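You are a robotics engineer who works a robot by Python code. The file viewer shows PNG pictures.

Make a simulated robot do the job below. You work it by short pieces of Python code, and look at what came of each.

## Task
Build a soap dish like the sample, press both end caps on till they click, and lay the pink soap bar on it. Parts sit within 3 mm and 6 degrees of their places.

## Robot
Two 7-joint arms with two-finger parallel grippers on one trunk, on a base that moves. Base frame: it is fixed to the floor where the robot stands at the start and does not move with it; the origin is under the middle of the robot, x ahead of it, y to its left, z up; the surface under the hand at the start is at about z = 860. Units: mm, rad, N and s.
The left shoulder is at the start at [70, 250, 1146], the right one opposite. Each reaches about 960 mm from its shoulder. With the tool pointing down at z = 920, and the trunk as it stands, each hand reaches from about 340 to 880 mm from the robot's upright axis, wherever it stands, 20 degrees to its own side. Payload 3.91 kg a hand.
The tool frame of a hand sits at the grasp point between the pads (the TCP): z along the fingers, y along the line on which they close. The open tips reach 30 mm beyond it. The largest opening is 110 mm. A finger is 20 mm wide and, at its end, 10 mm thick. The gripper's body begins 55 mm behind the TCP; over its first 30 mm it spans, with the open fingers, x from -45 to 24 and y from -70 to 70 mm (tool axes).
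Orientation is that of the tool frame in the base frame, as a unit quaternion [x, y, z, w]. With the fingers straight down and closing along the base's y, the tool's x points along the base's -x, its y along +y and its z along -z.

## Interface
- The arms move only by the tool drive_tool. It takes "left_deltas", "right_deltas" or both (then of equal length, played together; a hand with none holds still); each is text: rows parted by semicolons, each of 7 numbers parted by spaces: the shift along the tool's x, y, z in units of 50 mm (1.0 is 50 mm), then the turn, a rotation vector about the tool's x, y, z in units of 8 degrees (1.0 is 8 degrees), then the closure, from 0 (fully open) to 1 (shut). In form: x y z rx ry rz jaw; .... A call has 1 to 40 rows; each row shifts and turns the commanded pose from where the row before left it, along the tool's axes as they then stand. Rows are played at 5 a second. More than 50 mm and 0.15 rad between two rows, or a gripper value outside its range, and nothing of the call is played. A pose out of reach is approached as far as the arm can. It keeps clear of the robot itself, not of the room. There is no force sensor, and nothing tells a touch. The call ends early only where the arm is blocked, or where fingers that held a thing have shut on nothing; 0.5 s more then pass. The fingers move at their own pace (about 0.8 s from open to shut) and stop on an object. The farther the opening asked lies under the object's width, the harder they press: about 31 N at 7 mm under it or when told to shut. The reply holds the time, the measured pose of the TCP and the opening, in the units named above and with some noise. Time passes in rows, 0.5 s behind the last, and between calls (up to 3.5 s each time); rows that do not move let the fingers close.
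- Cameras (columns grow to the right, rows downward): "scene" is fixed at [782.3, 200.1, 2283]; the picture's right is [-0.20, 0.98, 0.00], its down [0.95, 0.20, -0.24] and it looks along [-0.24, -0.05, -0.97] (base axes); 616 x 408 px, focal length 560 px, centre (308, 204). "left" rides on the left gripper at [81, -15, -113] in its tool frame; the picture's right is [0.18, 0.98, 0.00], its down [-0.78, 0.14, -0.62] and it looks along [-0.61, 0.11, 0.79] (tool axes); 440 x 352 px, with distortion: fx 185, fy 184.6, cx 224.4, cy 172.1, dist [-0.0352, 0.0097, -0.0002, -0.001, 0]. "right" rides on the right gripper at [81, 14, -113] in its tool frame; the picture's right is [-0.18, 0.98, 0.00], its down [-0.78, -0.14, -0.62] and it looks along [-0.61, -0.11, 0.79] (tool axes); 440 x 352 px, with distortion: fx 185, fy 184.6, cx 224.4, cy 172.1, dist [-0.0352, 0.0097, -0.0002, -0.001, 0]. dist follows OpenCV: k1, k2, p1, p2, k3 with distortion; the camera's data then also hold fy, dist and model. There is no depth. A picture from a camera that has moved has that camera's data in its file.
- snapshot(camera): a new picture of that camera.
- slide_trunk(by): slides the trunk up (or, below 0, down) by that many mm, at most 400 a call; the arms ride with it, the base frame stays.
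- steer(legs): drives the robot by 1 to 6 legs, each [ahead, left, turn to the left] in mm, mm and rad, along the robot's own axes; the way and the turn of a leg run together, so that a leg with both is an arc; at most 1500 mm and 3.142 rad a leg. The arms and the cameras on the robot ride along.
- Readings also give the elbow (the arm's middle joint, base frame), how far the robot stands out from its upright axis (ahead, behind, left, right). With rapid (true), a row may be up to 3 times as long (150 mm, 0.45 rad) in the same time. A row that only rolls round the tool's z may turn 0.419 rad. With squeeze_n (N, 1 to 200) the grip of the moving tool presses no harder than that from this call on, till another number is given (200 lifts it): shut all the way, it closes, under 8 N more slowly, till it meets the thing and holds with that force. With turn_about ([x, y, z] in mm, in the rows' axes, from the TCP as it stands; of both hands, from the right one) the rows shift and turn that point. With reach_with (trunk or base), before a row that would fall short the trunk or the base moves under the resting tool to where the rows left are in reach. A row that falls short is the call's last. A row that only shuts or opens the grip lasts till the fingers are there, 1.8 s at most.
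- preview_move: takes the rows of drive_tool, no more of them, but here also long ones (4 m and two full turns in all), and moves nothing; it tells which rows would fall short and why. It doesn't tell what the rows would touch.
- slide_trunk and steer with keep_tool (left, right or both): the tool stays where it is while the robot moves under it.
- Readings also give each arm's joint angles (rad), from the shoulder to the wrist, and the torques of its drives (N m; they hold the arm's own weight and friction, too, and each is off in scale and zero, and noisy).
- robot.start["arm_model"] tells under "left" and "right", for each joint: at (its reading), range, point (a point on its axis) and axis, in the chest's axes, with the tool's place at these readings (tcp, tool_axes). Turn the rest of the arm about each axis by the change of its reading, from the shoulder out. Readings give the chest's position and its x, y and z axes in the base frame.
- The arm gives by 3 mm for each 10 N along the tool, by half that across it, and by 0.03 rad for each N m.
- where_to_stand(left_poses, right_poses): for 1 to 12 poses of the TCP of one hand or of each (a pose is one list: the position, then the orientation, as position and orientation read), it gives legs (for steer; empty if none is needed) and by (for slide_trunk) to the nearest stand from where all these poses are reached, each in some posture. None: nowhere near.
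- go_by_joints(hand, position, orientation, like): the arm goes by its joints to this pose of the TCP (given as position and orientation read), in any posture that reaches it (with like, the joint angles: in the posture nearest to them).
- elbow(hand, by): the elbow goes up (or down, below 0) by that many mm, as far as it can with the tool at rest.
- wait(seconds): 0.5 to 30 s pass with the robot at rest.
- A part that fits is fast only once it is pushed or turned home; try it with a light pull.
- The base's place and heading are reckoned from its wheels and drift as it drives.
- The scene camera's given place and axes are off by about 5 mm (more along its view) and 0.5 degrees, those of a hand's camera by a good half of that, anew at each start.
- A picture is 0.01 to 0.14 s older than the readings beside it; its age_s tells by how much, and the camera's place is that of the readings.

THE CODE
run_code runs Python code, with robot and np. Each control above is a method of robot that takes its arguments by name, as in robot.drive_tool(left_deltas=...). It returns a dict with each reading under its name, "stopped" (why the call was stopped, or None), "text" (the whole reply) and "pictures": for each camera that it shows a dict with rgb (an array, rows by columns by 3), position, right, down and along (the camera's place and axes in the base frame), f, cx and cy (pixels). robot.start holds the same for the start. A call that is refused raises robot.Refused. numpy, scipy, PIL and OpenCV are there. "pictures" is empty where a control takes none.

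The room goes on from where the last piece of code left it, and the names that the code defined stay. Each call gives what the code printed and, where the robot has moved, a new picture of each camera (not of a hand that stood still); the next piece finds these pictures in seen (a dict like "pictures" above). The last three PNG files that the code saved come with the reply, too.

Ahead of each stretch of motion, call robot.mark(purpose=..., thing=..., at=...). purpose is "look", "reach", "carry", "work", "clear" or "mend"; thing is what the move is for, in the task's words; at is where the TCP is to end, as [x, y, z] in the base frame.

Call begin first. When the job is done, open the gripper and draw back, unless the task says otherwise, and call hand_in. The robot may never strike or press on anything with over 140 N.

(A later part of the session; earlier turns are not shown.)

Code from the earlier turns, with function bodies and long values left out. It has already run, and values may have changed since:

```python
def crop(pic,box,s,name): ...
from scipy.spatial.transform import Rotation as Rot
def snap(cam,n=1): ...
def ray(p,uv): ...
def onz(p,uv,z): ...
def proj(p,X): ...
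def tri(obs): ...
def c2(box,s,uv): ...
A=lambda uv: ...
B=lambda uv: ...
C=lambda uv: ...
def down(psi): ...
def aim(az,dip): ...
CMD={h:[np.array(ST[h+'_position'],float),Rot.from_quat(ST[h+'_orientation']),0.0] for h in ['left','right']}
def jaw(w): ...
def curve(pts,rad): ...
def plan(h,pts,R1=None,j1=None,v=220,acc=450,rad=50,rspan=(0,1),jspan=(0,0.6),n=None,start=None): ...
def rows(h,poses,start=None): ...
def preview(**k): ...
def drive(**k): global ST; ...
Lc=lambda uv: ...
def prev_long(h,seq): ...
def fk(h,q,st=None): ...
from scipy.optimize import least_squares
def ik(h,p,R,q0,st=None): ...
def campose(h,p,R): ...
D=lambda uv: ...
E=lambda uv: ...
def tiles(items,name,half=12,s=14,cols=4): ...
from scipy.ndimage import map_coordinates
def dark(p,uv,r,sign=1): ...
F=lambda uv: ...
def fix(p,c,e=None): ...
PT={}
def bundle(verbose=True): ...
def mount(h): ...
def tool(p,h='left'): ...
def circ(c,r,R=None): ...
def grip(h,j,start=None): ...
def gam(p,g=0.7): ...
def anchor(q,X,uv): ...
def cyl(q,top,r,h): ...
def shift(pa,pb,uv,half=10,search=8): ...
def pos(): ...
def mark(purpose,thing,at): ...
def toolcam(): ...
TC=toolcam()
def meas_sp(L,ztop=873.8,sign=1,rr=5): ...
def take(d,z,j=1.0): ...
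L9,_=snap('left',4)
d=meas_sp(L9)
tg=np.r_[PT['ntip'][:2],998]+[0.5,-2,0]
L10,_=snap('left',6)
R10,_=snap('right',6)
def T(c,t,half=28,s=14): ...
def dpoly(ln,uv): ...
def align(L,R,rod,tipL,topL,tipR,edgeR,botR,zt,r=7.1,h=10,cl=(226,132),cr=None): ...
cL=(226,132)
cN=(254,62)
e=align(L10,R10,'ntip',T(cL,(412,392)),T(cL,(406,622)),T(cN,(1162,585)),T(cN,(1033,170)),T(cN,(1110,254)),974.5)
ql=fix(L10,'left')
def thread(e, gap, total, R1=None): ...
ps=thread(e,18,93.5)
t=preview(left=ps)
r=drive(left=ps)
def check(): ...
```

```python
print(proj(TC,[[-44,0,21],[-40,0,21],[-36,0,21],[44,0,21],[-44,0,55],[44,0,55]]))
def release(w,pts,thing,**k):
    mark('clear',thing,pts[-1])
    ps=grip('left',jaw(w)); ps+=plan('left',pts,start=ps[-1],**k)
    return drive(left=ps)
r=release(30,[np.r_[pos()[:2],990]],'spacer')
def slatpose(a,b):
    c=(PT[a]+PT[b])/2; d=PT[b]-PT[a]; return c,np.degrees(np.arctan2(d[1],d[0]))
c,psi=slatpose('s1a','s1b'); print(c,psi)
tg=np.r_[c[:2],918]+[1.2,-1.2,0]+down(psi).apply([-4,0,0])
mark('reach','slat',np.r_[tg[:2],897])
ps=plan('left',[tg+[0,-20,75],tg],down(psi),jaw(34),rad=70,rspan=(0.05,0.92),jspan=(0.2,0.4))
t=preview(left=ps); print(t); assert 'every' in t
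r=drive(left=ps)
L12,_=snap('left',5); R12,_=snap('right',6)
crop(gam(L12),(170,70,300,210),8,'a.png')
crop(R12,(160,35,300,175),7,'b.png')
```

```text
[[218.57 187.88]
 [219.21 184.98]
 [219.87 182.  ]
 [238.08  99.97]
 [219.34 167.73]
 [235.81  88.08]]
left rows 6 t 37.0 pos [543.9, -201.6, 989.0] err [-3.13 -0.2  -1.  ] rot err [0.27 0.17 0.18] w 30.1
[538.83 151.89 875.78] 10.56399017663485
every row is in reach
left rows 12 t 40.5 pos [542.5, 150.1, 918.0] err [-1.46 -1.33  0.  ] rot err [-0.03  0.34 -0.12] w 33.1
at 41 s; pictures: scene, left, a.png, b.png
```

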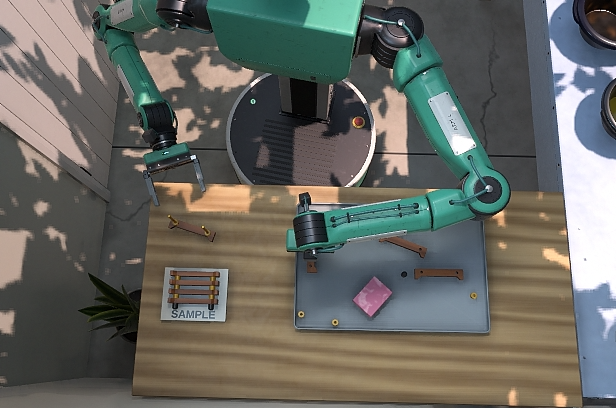

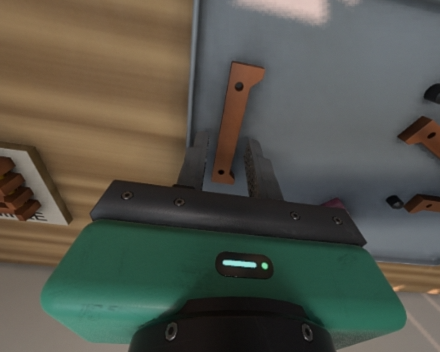

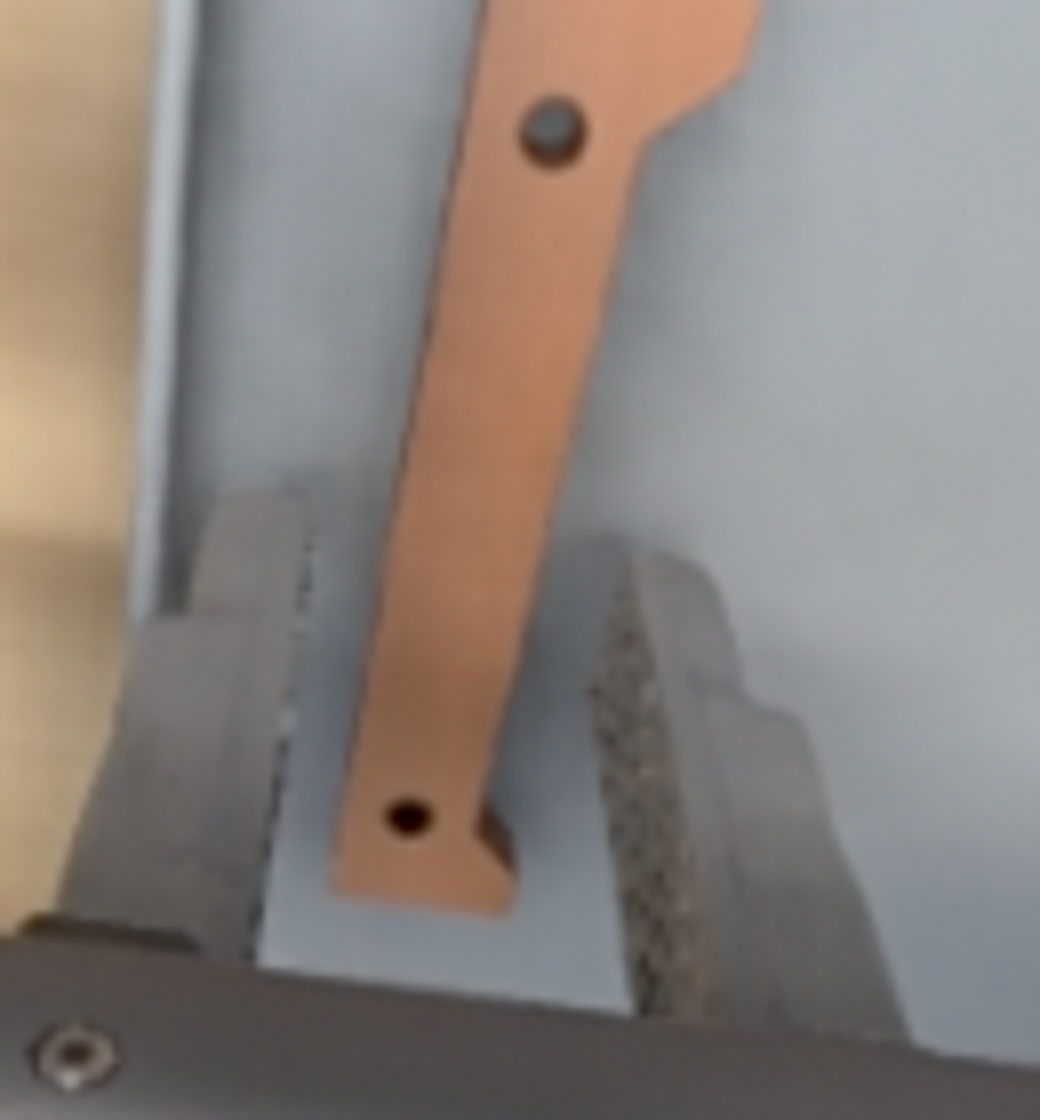

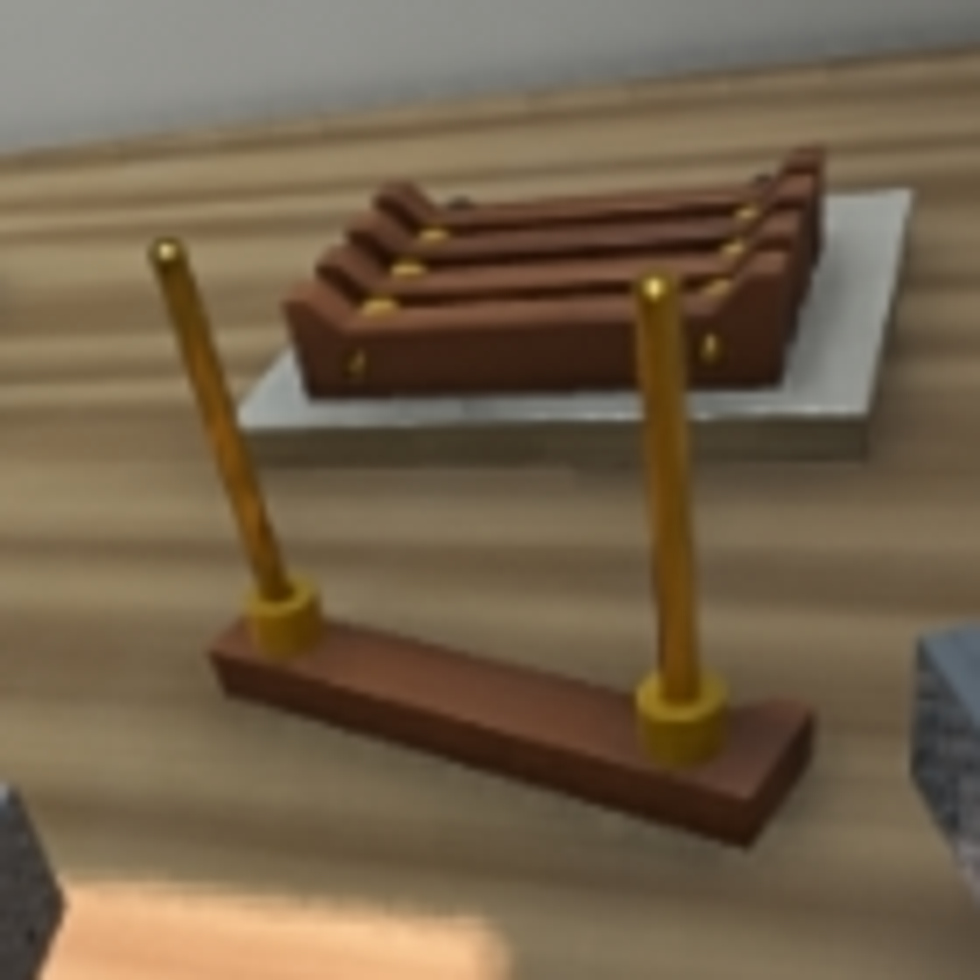

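```python
def hole(L,uv,r):
    # centre of a hole in a slat: by redness
    g=L['rgb'][...,0]-0.6*L['rgb'][...,2]; uv=np.array(uv,float)
    yy,xx=np.mgrid[-r:r:41j,-r:r:41j]; m=xx**2+yy**2<=r*r
    for i in range(12):
        v=map_coordinates(g,[uv[1]+yy[m],uv[0]+xx[m]],order=1); hi=np.percentile(v,80); lo=np.percentile(v,10)
        w=np.clip((hi-0.25*(hi-lo)-v)/(0.5*(hi-lo)),0,1)
        uv=uv+[w@xx[m]/w.sum(),w@yy[m]/w.sum()]
    return uv
SL=np.array([[-60,-9],[60,-9],[60,17.5],[53,17.5],[45,9],[-45,9],[-53,17.5],[-60,17.5],[-60,-9]],float)
def slatlines(a,b,n,th=12):
    a=np.array(a);b=np.array(b);u=(a-b)/np.linalg.norm(a-b); n=np.array(n,float); v=np.cross(n,u); c=(a+b)/2
    P=c+SL[:,:1]*u+SL[:,1:]*v; P=np.vstack([np.linspace(P[i],P[i+1],6) for i in range(len(P)-1)])
    return P,P+n*th
def meas_slat(L,ztop=875.8,xs=(48,-40)):
    zt=pos()[2]-ztop
    ua=hole(L,proj(TC,[xs[0],0,zt]),7); ub=hole(L,proj(TC,[xs[1],0,zt]),4.5)
    a=onz(TC,ua,zt); b=onz(TC,ub,zt); ang=np.degrees(np.arctan2((a-b)[1],(a-b)[0]))
    print('holes',ua,ub,a,b,'pitch',np.linalg.norm(a-b),'ang',ang)
    tiles([(gam(L),(228,130),proj(TC,circ(a,3.4)),proj(TC,circ(b,3.4)),proj(TC,slatlines(a,b,[0,0,1])[0]))],'a.png',half=76,s=7)
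    return a,b,ang,ua,ub
a,b,ang,ua,ub=meas_slat(L12)
```

```text
holes [238.59  86.14] [220.6  171.66] [48.73  0.61 42.2 ] [-39.52   0.94  42.2 ] pitch 88.24811382660334 ang -0.2158126246844534
at 41 s; pictures: a.png
```

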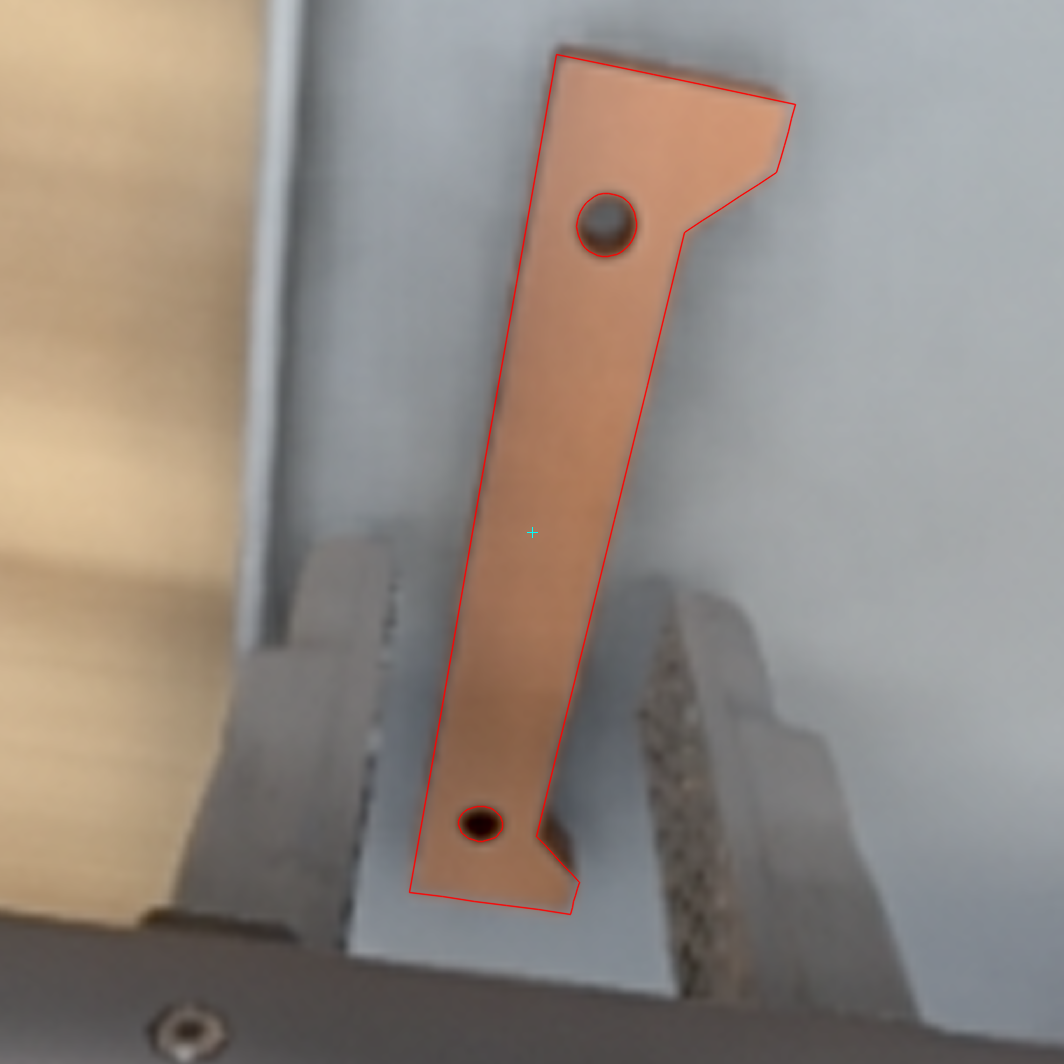

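```python
def take_slat(a,b,ang,z=896):
    c=(a+b)/2; Rr=CMD['left'][1]; d=Rr.apply([c[0]-4,c[1],0])
    ps=plan('left',[np.r_[pos()[:2]+d[:2],z]],Rr*Rot.from_euler('z',ang,degrees=True),v=60,acc=200); ps+=grip('left',1.0,ps[-1])
    return drive(left=ps)
r=take_slat(a,b,ang)
L13,_=snap('left',4); a,b,ang,ua,ub=meas_slat(L13)
assert 14<r['left_gripper_width']<20
d=PT['ftip']-PT['ntip']; TH=np.degrees(np.arctan2(d[1],d[0])); print(TH)
psi=TH-180+ang
FAR=np.array([554.9,-113.1,0])+down(-96).apply([0.9,0,0])+[0,0.2,0]
tg=np.r_[(FAR-down(psi).apply(a))[:2],992]; print(tg,psi)
mark('carry','slat',np.r_[tg[:2],913])
ps=plan('left',[pos()+[0,0,105],tg+[0,0,14],tg],down(psi),rad=[70,14],rspan=(0.08,0.92))
print([np.round(p[0]).tolist() for p in ps])
t=preview(left=ps); print(t); assert 'every' in t
r=drive(left=ps)
L14,_=snap('left',6); R14,_=snap('right',6)
tiles([(gam(L14),(228,135))],'a.png',half=70,s=8)
tiles([(gam(R14),(222,95))],'b.png',half=70,s=8)
```

```text
left rows 5 t 42.1 pos [541.0, 151.9, 896.6] err [-2.23 -0.18  0.6 ] rot err [ 0.11  0.01 -0.11] w 17.0
holes [238.8  94.2] [212.74 185.43] [48.23 -0.48 20.2 ] [-41.03  -6.31  20.2 ] pitch 89.4491007353005 ang 3.7339852227475854
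84.750232759151
[ 554.2  -160.23  992.  ] -91.5157820181014
[[543.0, 152.0, 898.0], [543.0, 152.0, 906.0], [543.0, 152.0, 918.0], [543.0, 152.0, 936.0], [543.0, 149.0, 958.0], [544.0, 139.0, 978.0], [544.0, 122.0, 993.0], [545.0, 100.0, 1001.0], [546.0, 77.0, 1002.0], [547.0, 54.0, 1003.0], [547.0, 31.0, 1003.0], [548.0, 8.0, 1003.0], [549.0, -15.0, 1004.0], [550.0, -39.0, 1004.0], [551.0, -62.0, 1004.0], [552.0, -85.0, 1005.0], [552.0, -108.0, 1005.0], [553.0, -130.0, 1006.0], [554.0, -147.0, 1006.0], [554.0, -158.0, 1002.0], [554.0, -160.0, 994.0], [554.0, -160.0, 992.0]]
every row is in reach
left rows 22 t 47.6 pos [552.3, -161.1, 993.9] err [-1.9  -0.87  1.9 ] rot err [0.08 0.08 0.22] w 17.0
at 48 s; pictures: scene, left, a.png, b.png
```

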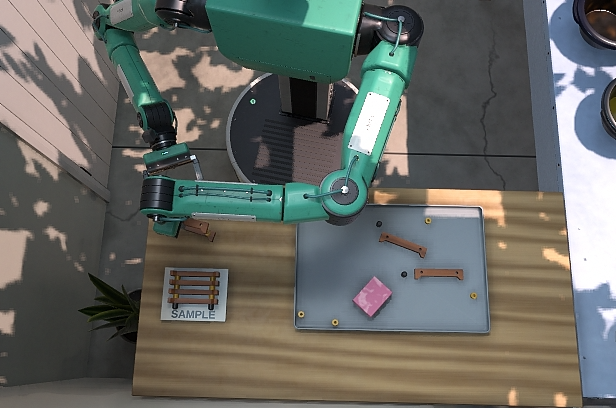

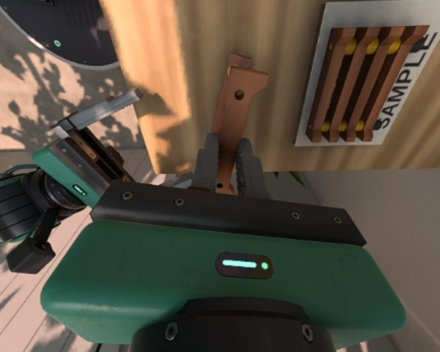

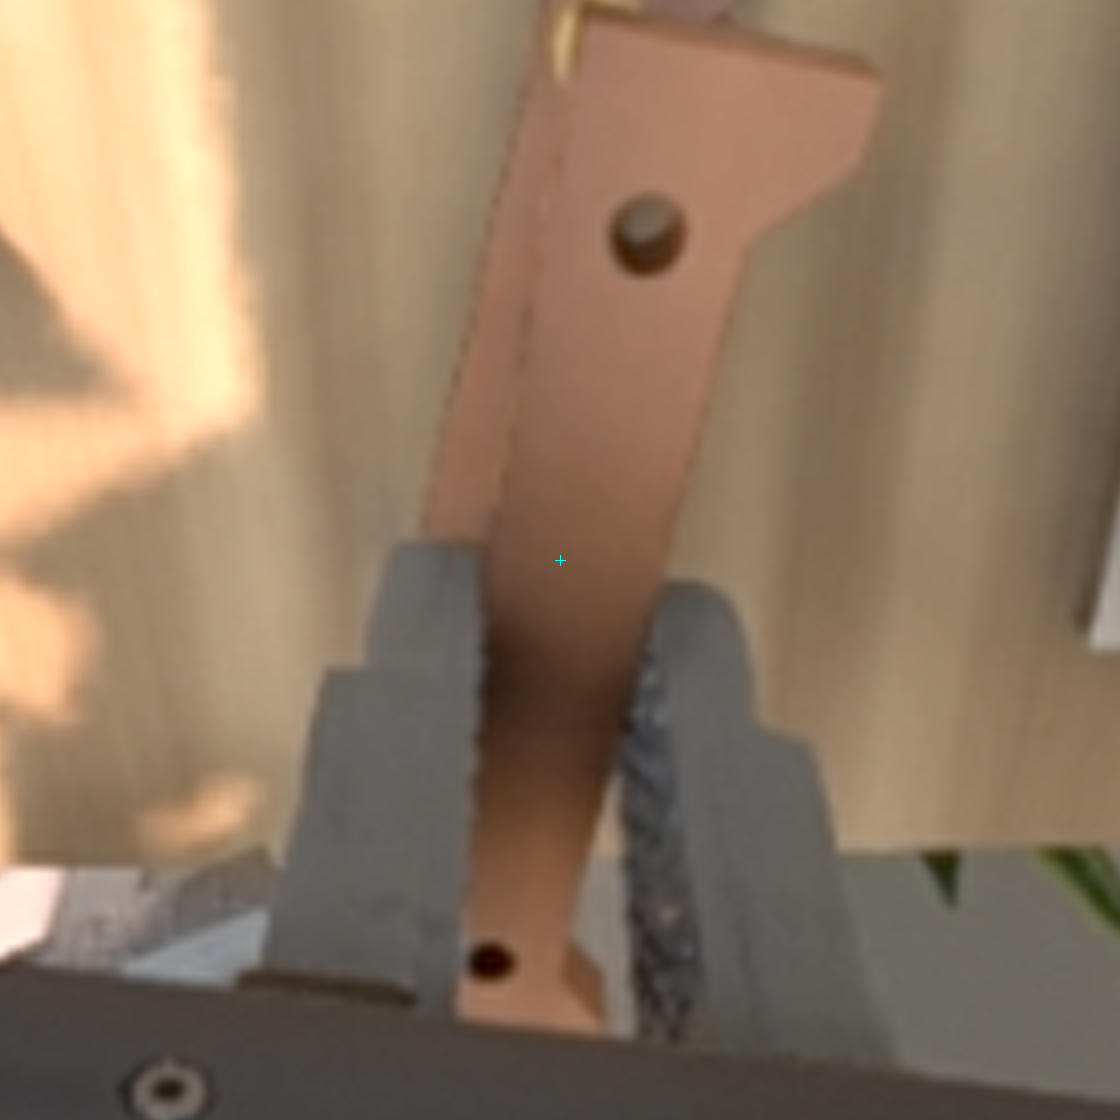

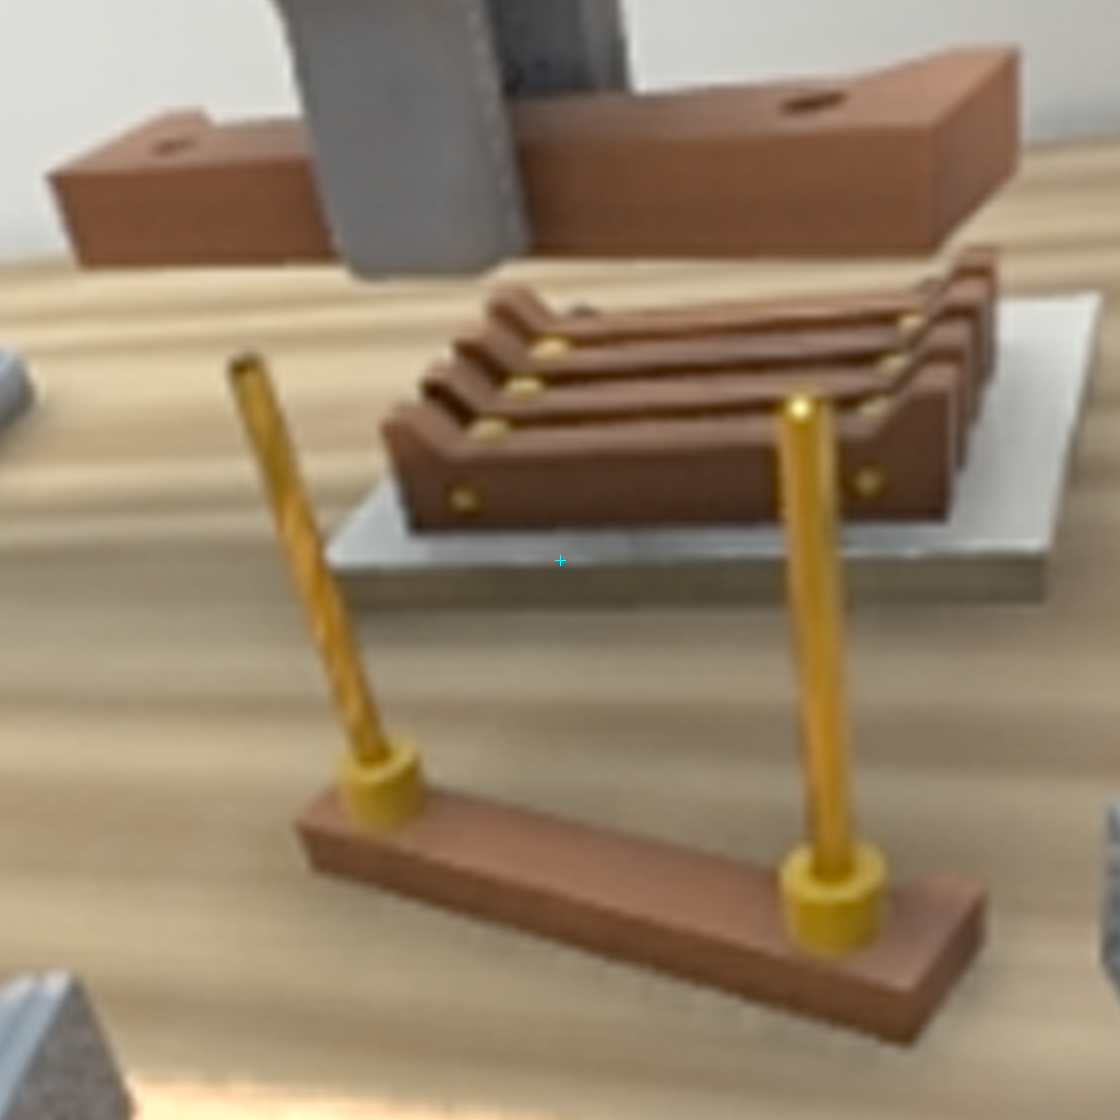

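```python
BASE=dict(c=(PT['ffoot']+PT['nfoot'])/2,th=TH)
def bw(P):
    P=np.atleast_2d(np.array(P,float)); t=np.radians(BASE['th']); u=np.array([np.cos(t),np.sin(t),0]); v=np.array([np.sin(t),-np.cos(t),0])
    return BASE['c']+P[:,:1]*u+P[:,1:2]*v+P[:,2:]*[0,0,1]
def nudge(q,e,about):
    q=dict(q); Rr=Rot.from_rotvec(np.radians(e[3:])); q['position']=about+Rr.apply(q['position']-about)+e[:3]
    for k in('right','down','along'): q[k]=Rr.apply(q[k])
    return q
def toolof(ql):
    W=np.array([ql['right'],ql['down'],ql['along']]).T; M=np.array([TC['right'],TC['down'],TC['along']]).T
    Rr=Rot.from_matrix(W@M.T); return ql['position']-Rr.apply(TC['position']),Rr
def edgepts(p,uv,nrm,w=1.6):
    out=[];t=np.arange(-w-1,w+1.01,0.1); tg=np.array([-nrm[1],nrm[0]])
    for c in uv:
        pr=np.mean([[map_coordinates(p['rgb'][...,k],[c[1]+t*nrm[1]+s*tg[1],c[0]+t*nrm[0]+s*tg[0]],order=1) for k in range(3)] for s in(-1.5,-0.75,0,0.75,1.5)],0)
        g=np.linalg.norm(pr[:,14:]-pr[:,:-14],axis=0); tt=t[7:-7]; i=np.argmax(g)
        m=(g>0.7*g[i])&(abs(tt-tt[i])<1); ww=g[m]-0.7*g[i]
        out.append((c+nrm*(ww@tt[m]/ww.sum()),g[i] if 0<i<len(g)-1 else 0))
    return out
HP=44.1
def fit_slat(L,R,pts,edges,zt=20.2):
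    ql0=fix(L,'left'); qr0=fix(R,'right'); tl=toolof(ql0)[0]; tr=tool(R,'right')[0]
    def model(x):
        ql=nudge(ql0,x[:6],tl); qr=nudge(qr0,x[6:12],tr); p,Rr=toolof(ql); Rs=Rot.from_rotvec(np.radians(x[15:18]))
        hw=lambda P:p+Rr.apply(np.array([4,0,zt])+x[12:15]+Rs.apply(np.atleast_2d(np.array(P,float))*[1,1,-1]))
        return dict(L=ql,R=qr),dict(b=bw,h=hw)
    sig=np.array([2,2,1,.2,.2,.4, 1.5,1.5,1,.15,.15,.3, 2,.7,.7,.5,.5,.5]); EP=[]
    def f(x):
        q,w=model(x); res=[x/sig]
        for cam,ob,P,uv,s in pts: res.append((proj(q[cam],w[ob](P))-uv)/s)
        for cam,ob,P,uv,n in EP: res.append((np.atleast_2d(proj(q[cam],w[ob](P)))-uv)@n/0.45)
        return np.concatenate(res)
    o=least_squares(f,np.zeros(18),loss='soft_l1')
    for it in range(2):
        q,w=model(o.x); EP.clear()
        for cam,ob,P0,P1,n in edges:
            P=np.linspace(P0,P1,n); uv=proj(q[cam],w[ob](P)); d=uv[-1]-uv[0]; nr=np.array([-d[1],d[0]])/np.linalg.norm(d)
            e=edgepts(L if cam=='L' else R,uv,nr); ok=np.array([g>6 for _,g in e])
            if ok.any(): EP.append((cam,ob,P[ok],np.array([u for u,_ in e])[ok],nr))
        o=least_squares(f,o.x,loss='soft_l1')
    q,w=model(o.x); print('x',o.x)
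    print('pts',[np.round(proj(q[c],w[ob](P))-uv,1).tolist() for c,ob,P,uv,s in pts])
    print('edges',[(c,ob,round(float(np.mean((np.atleast_2d(proj(q[c],w[ob](P)))-uv)@n)),2)) for c,ob,P,uv,n in EP])
    H=w['h']([[HP,0,-12],[-HP,0,-12]]); Tp=bw([[HP,0,74.2],[-HP,0,74.2]]); print('hole-tip far',H[0]-Tp[0],'near',H[1]-Tp[1])
    d=H[0]-H[1]; dth=BASE['th']-np.degrees(np.arctan2(d[1],d[0])); p,_=toolof(q['L']); Rz=Rot.from_euler('z',dth,degrees=True)
    e=p+Rz.apply(H.mean(0)-p)-Tp.mean(0); print('turn',dth,'e',e)
    its=[]
    for cam,pic,c in(('L',L,(228,122)),('R',R,(222,95))):
        ln=[]
        for ob in 'bh':
            P=np.c_[SL,np.zeros(len(SL))]; P=np.vstack([np.linspace(P[i],P[i+1],6) for i in range(len(P)-1)]); ln.append(proj(q[cam],w[ob](P)))
            if cam=='R': ln.append(proj(q[cam],w[ob]([[60,-9,0],[60,-9,-12],[0,-9,-12],[-60,-9,-12],[-60,-9,0]])))
        for s in(-1,1): ln+=[proj(q[cam],w['h'](circ(np.array([s*HP,0,0]),3.4)))]+cyl(q[cam],bw([s*HP,0,74.2])[0],3,64)[2:]
        its.append((gam(pic),c,*ln))
    tiles(its,'a.png',half=76,s=6)
    return e,Rz
tR=lambda t:T((222,95),t,70,8); tL=lambda t:T((228,135),t,70,8)
def inhand(L,zt=20.2):
    return hole(L,proj(TC,[48,0,zt]),7),dark(L,proj(TC,[-40,0,zt]),3.2)
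ua,ub=inhand(L14); print(ua,ub,tL((648,234)),tL((490,962)),onz(TC,ua,20.2),onz(TC,ub,20.2))
pts=[('L','h',[HP,0,0],ua,.3),('L','h',[-HP,0,0],ub,.3),
 ('R','h',[HP,0,0],tR((172,146)),.5),('R','h',[-HP,0,0],tR((812,101)),.5),('R','h',[60,-9,0],tR((49,177)),.7),('R','h',[-60,-9,0],tR((932,124)),.7),
 ('R','b',[HP,0,74.2],tR((247,372)),.4),('R','b',[-HP,0,74.2],tR((802,415)),.4),('R','b',[60,-9,0],tR((294,822)),.7),('R','b',[-60,-9,0],tR((912,994)),.7)]
EDG=[('L','b',[56,-9,0],[-20,-9,0],8),('L','b',[60,-6,-12],[60,12,-12],3),('L','h',[40,9,0],[10,9,0],4),('L','h',[58,17.2,0],[55,17.2,0],2),
 ('R','h',[55,-9,-12],[15,-9,-12],4),('R','h',[-22,-9,-12],[-55,-9,-12],4),('R','h',[60,-9,-3],[60,-9,-9],3),('R','h',[-60,17.2,-2],[-60,17.2,-8],3),
 ('R','b',[50,-9,-12],[-50,-9,-12],5),('R','b',[50,-9,0],[-50,-9,0],5),('R','b',[60,-9,-4],[60,-9,-8],2),('R','b',[-60,-5,-12],[-60,12,-12],3)]
e,Rz=fit_slat(L14,R14,pts,EDG)
```

```text
[238.48  94.76] [218.98 185.19] [239.    94.25] [219.25 185.25] [47.81 -0.62 20.2 ] [-39.6   -0.28  20.2 ]
x [ 2.91  1.15  0.09  0.08 -0.07  0.26  1.14  0.72  0.59 -0.01  0.04  0.11 -0.43 -0.4   0.72  0.01  0.11 -0.35]
pts [[-0.2, -0.1], [0.0, 0.2], [0.6, -0.4], [0.2, 0.0], [-0.6, -0.5], [0.0, -0.3], [0.1, 0.1], [0.2, -0.3], [-0.3, -0.3], [-0.2, -0.5]]
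edges [('L', 'b', 0.11), ('L', 'b', 0.12), ('L', 'h', 0.0), ('L', 'h', -0.1), ('R', 'h', 0.08), ('R', 'h', 0.09), ('R', 'h', -0.06), ('R', 'h', 0.18), ('R', 'b', 0.22), ('R', 'b', -0.12), ('R', 'b', 0.07), ('R', 'b', 0.03)]
hole-tip far [ 1.36  0.75 16.05] near [ 8.61  0.39 15.75]
turn -4.714506527852478 e [ 5.29  0.6  15.9 ]
at 48 s; pictures: a.png
```

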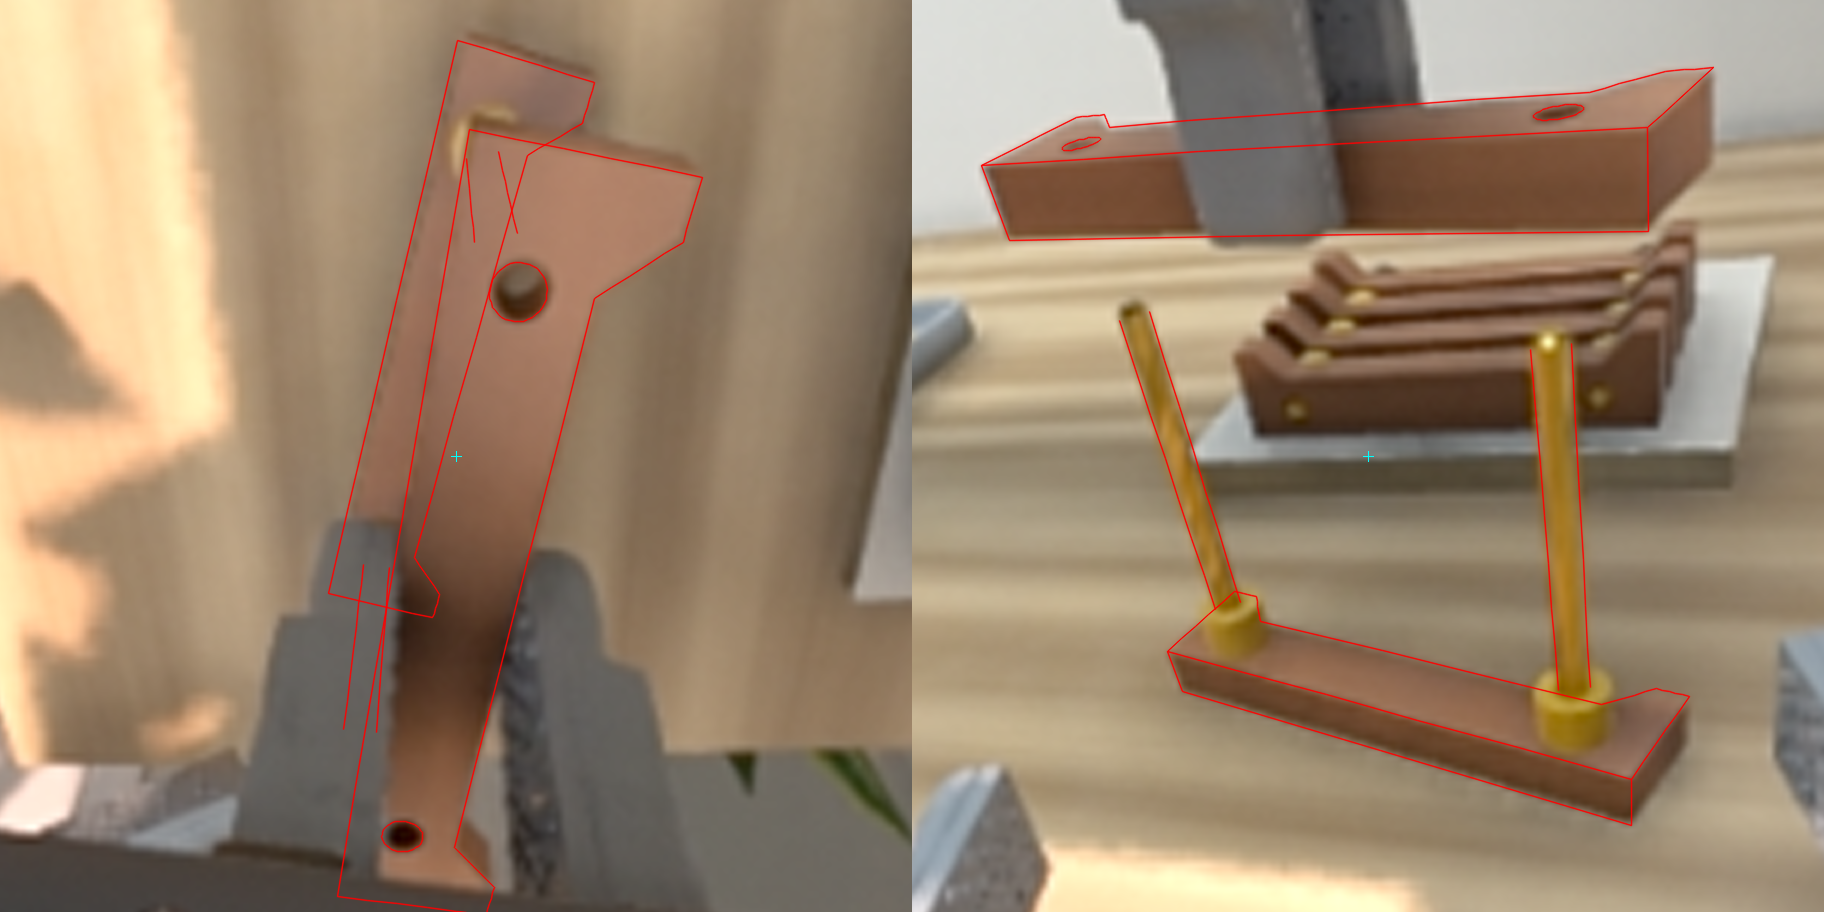

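```python
r=drive(left=plan('left',[pos()+[-e[0],-e[1],-9.5]],Rz*CMD['left'][1],v=40,acc=120))
L15,_=snap('left',6); R15,_=snap('right',6)
tiles([(gam(R15),(222,95))],'b.png',half=70,s=8)
def track(Ra,Rb,pts,half=5,search=18):
    out=[]
    for c,ob,P,uv,s in pts:
        if c=='R':
            sh,mx=shift(Ra,Rb,uv,half,search if ob=='h' else 4); print(ob,P,sh,round(mx,2)); uv=uv+sh
        out.append((c,ob,P,uv,s))
    return out
pts14=pts
pts15=track(R14,R15,pts14)
```

```text
left rows 4 t 48.8 pos [547.9, -161.2, 982.2] err [-1.02 -0.38 -0.3 ] rot err [ 0.48 -0.19  0.23] w 17.0
h [44.1, 0, 0] [ 4.5  10.67] 0.93
h [-44.1, 0, 0] [-15.5  16. ] 0.89
h [60, -9, 0] [ 4.83 10.67] 0.93
h [-60, -9, 0] [-0.83 18.  ] 0.91
b [44.1, 0, 74.2] [1.   2.67] 0.78
b [-44.1, 0, 74.2] [0.33 0.17] 0.46
b [60, -9, 0] [ 0.   -0.17] 1.0
b [-60, -9, 0] [ 0.17 -0.17] 1.0
at 49 s; pictures: scene, left, b.png
```

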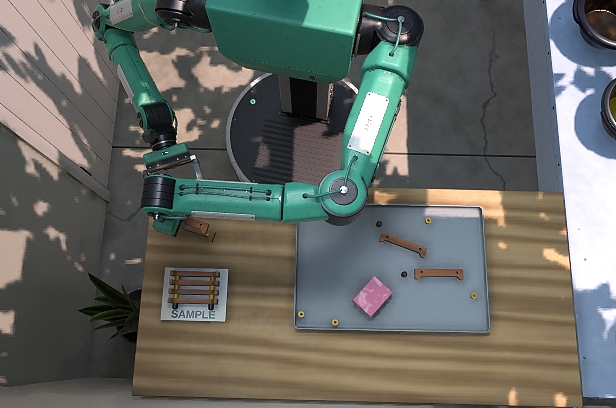

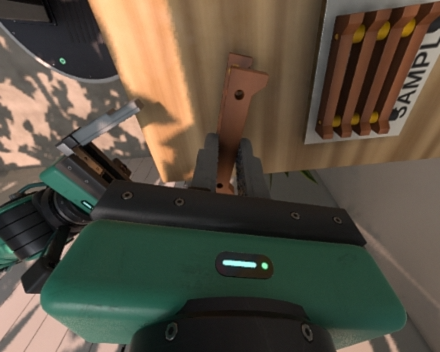

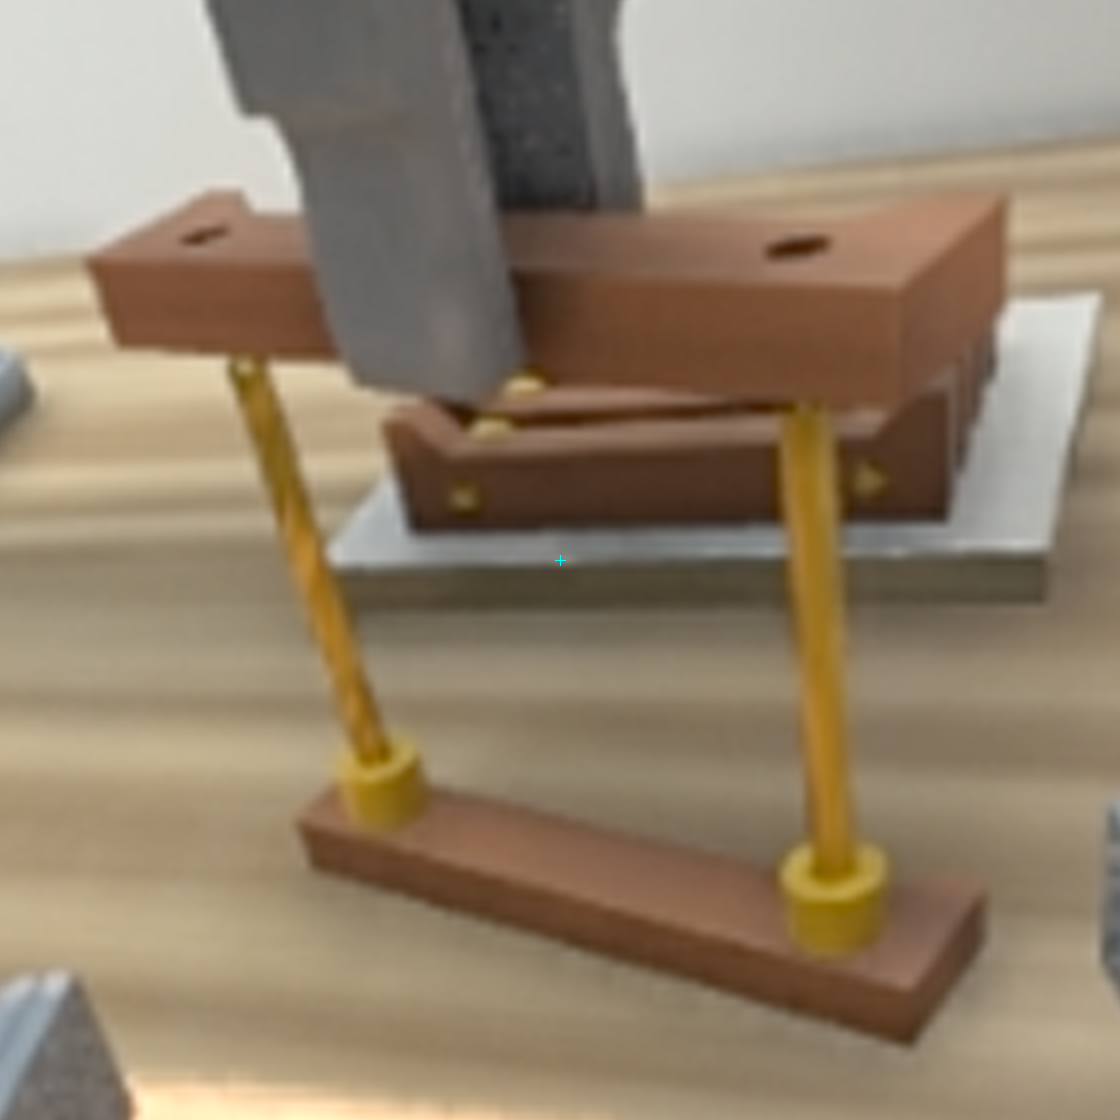

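```python
ua,ub=inhand(L15)
pts=[('L','h',[HP,0,0],ua,.3),('L','h',[-HP,0,0],ub,.3),
 ('R','h',[HP,0,0],tR((204,236)),.5),('R','h',[-HP,0,0],tR((799,247)),.5),('R','h',[60,-9,0],tR((87,262)),.7),('R','h',[-60,-9,0],tR((899,287)),.7),
 ('R','b',[HP,0,74.2],tR((248,371)),.4),('R','b',[-HP,0,74.2],tR((803,414)),.4),('R','b',[60,-9,0],tR((295,821)),.7),('R','b',[-60,-9,0],tR((913,993)),.7)]
e,Rz=fit_slat(L15,R15,pts,[x for x in EDG if x[2]!=[-22,-9,-12]])
```

```text
x [ 0.24  0.09  0.16  0.24  0.41 -0.72  0.79  0.45  0.87 -0.04 -0.08  0.13 -0.72 -0.12  1.47 -0.01 -0.3  -0.31]
pts [[-0.1, 0.1], [0.2, 0.1], [0.3, -0.3], [-0.8, 0.2], [-0.8, -0.7], [-0.7, 0.0], [0.4, 0.2], [0.3, -0.1], [-0.1, -0.3], [-0.3, -0.5]]
edges [('L', 'b', 0.2), ('L', 'b', -0.65), ('L', 'h', 0.14), ('L', 'h', -0.28), ('R', 'h', 0.11), ('R', 'h', 0.22), ('R', 'h', -0.15), ('R', 'b', 0.13), ('R', 'b', -0.23), ('R', 'b', -0.08), ('R', 'b', -0.01)]
hole-tip far [-1.92 -1.63  6.46] near [-3.81 -1.43  6.16]
turn 1.2326951866692184 e [-2.94 -1.53  6.31]
at 49 s; pictures: a.png
```

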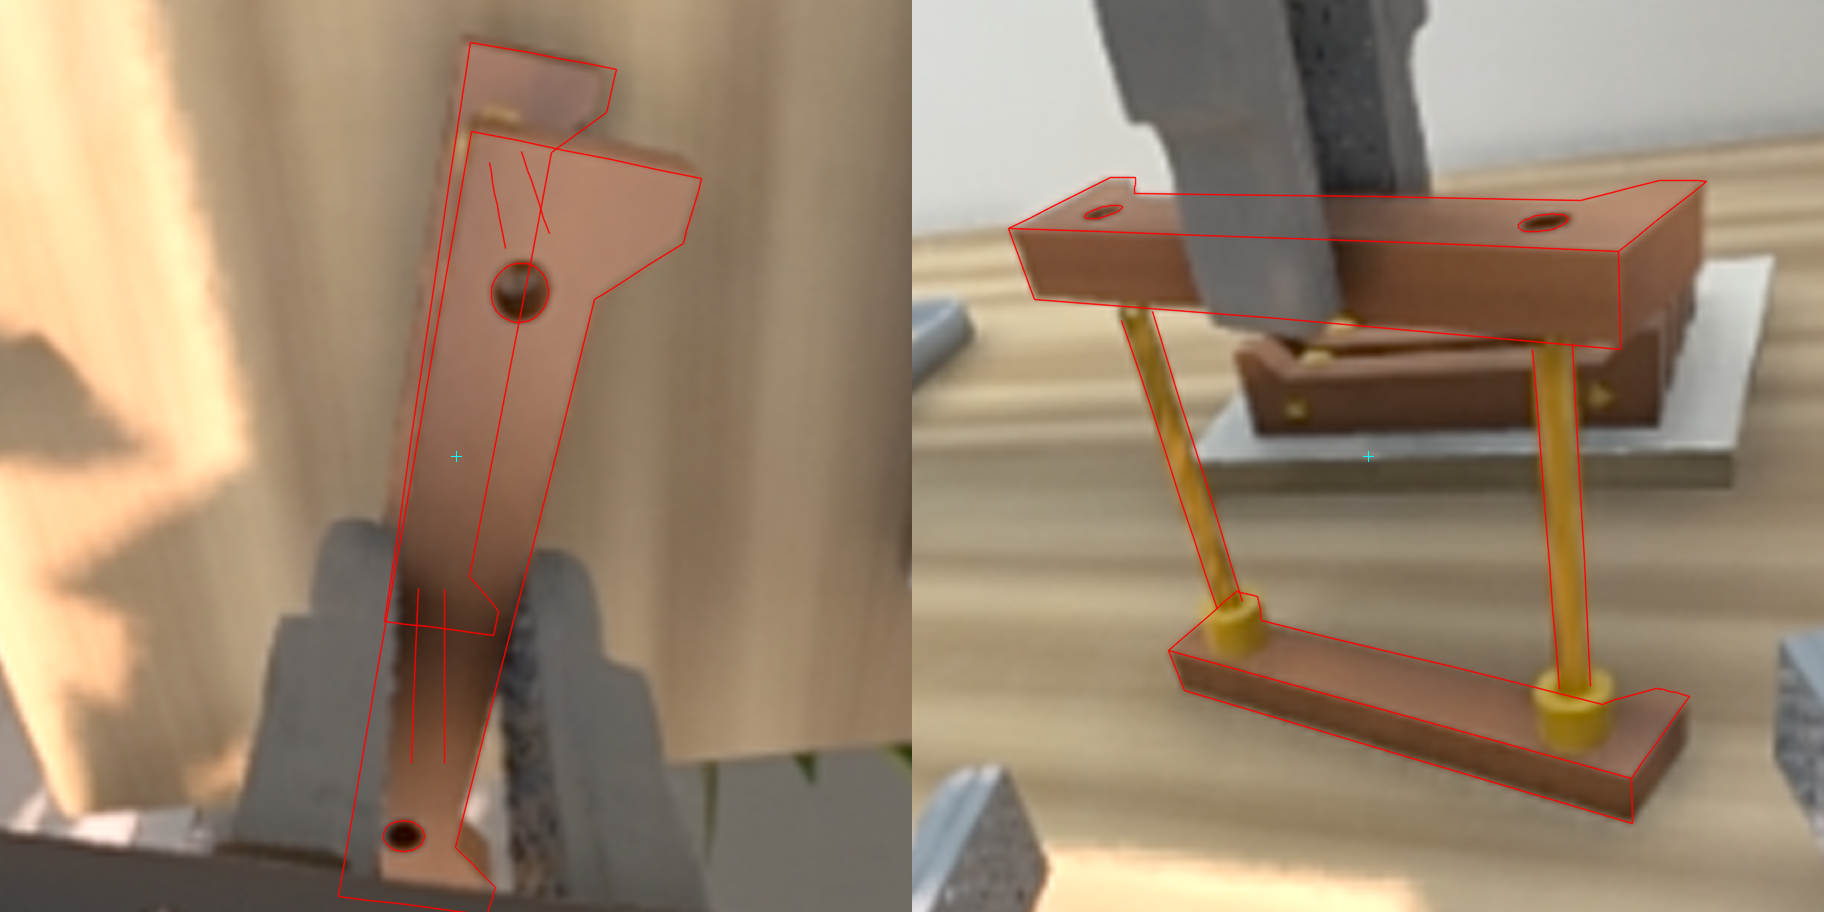

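```python
tO=lambda t:T((228,122),t,76,6)
pts2=pts+[('L','b',[60,-9,0],tO((461,41)),.6),('L','b',[60,17.2,0],tO((606,69)),.8)]
e,Rz=fit_slat(L15,R15,pts2,[x for x in EDG if x[2]!=[-22,-9,-12]])
tiles([(gam(L15),(238,90))],'b.png',half=45,s=10)
```

```text
x [ 3.02  0.75 -1.21  0.04 -0.06  0.41  1.11  0.41  0.87 -0.01  0.02  0.13 -0.41 -0.3   0.91  0.02  0.14 -0.34]
pts [[-0.2, -0.1], [0.1, 0.0], [0.6, -0.2], [-0.2, -0.1], [-0.6, -0.5], [0.1, -0.2], [0.2, 0.3], [0.1, -0.1], [-0.3, -0.2], [-0.4, -0.5], [-0.8, 0.3], [-0.9, 0.6]]
edges [('L', 'b', -0.02), ('L', 'b', -0.2), ('L', 'h', 0.21), ('L', 'h', -0.32), ('R', 'h', 0.15), ('R', 'h', 0.01), ('R', 'h', -0.03), ('R', 'b', 0.2), ('R', 'b', -0.15), ('R', 'b', 0.04), ('R', 'b', -0.05)]
hole-tip far [ 0.02 -0.57  5.87] near [-0.08 -0.56  5.13]
turn 0.06623022922171629 e [-0.03 -0.56  5.5 ]
at 49 s; pictures: a.png, b.png
```

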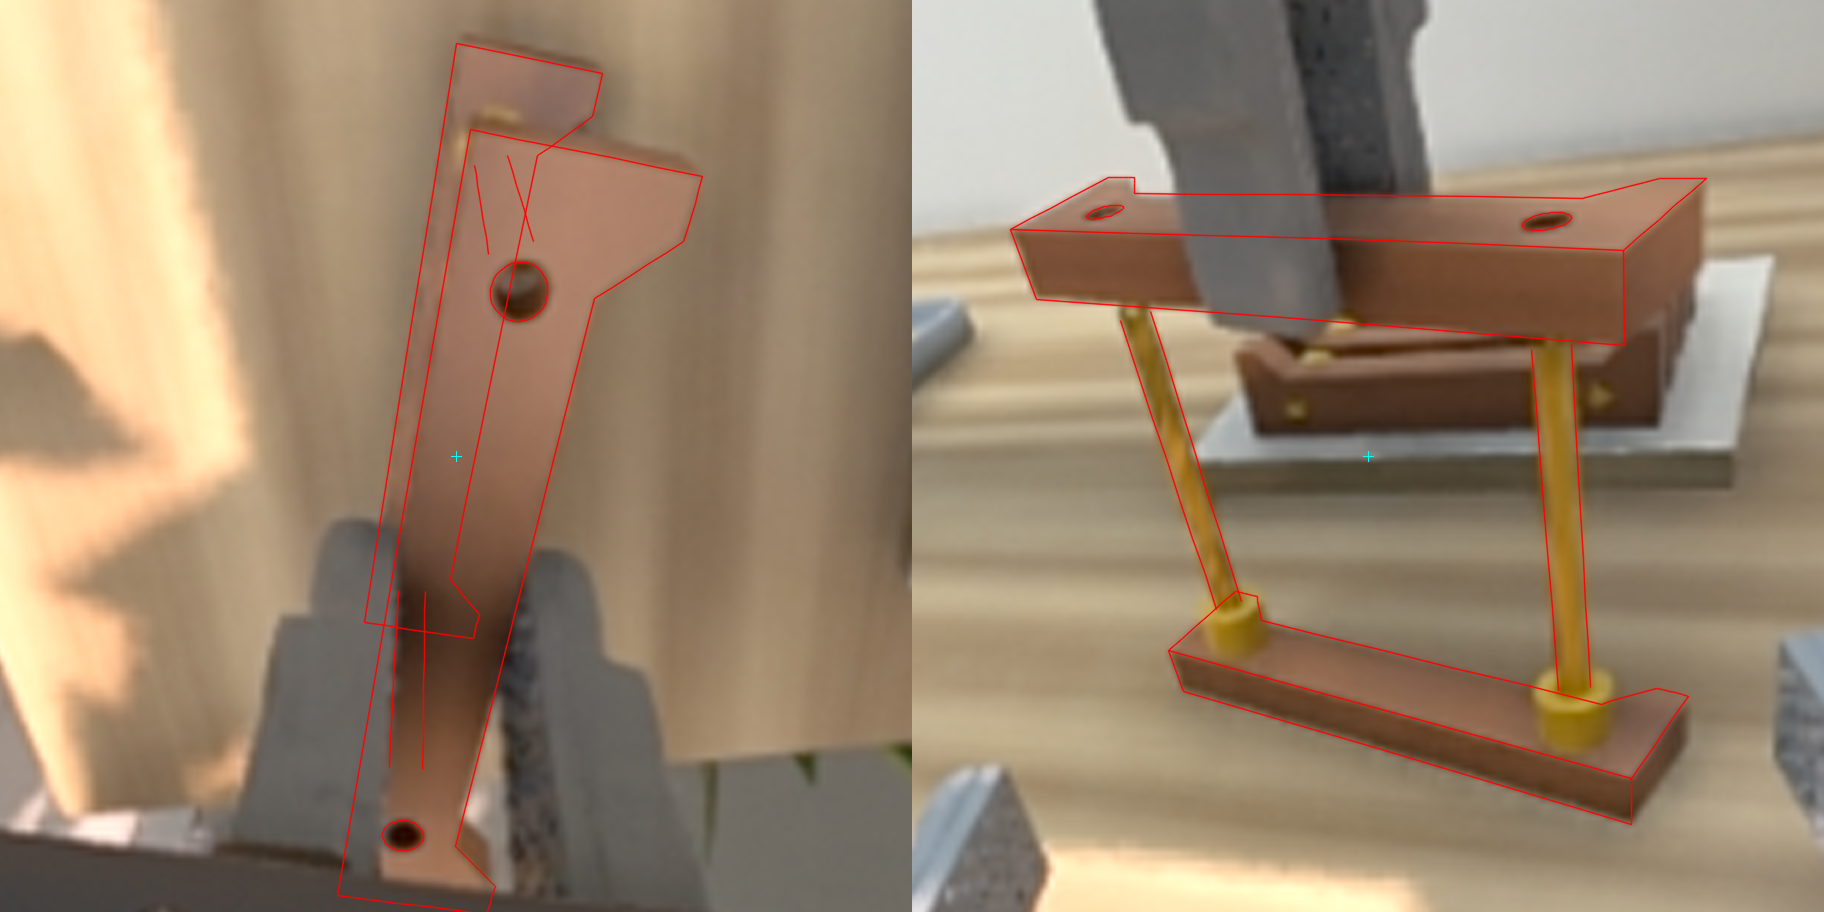

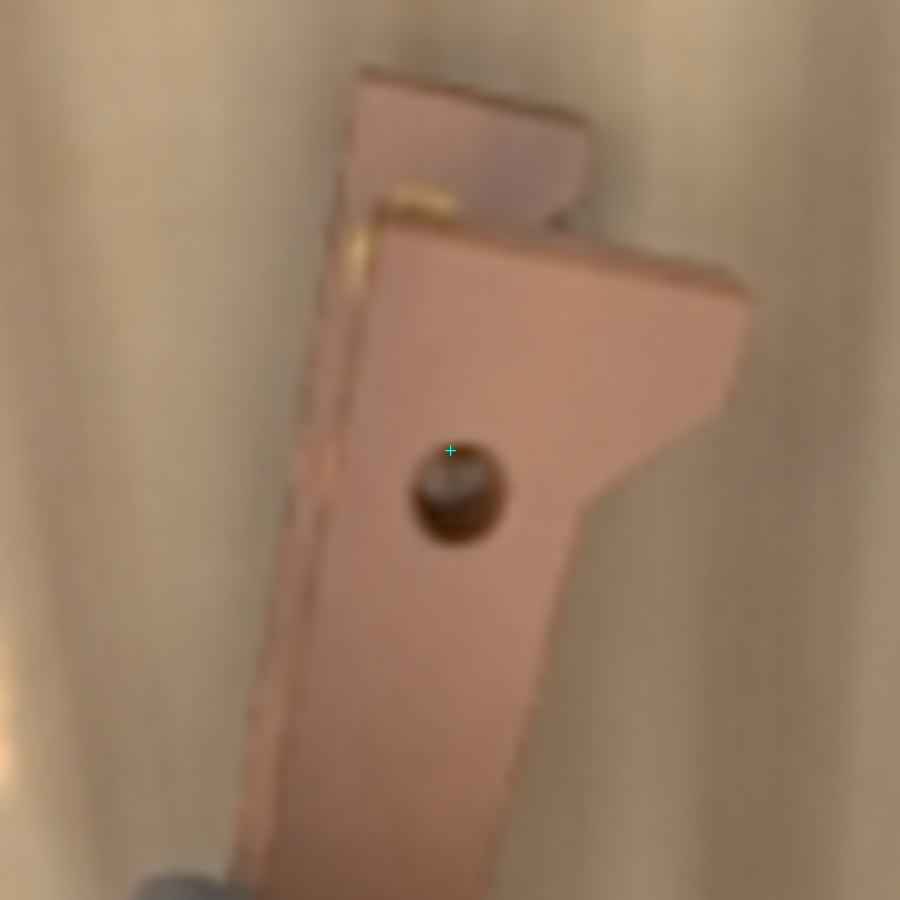

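```python
p,Rr,j=CMD['left']
r=drive(left=[(p+[0,y,-z],Rr,j) for y,z in [(0.3,1),(0.4,3),(0.4,5.5),(0.4,9),(0.4,13),(0.4,16)]])
L16,R16=check()
```

```text
left rows 6 t 50.2 pos [546.8, -161.2, 966.6] err [-2.12 -0.78  0.1 ] rot err [ 0.49 -0.03  0.23] w 17.0
at 50 s; pictures: scene, left, a.png
```

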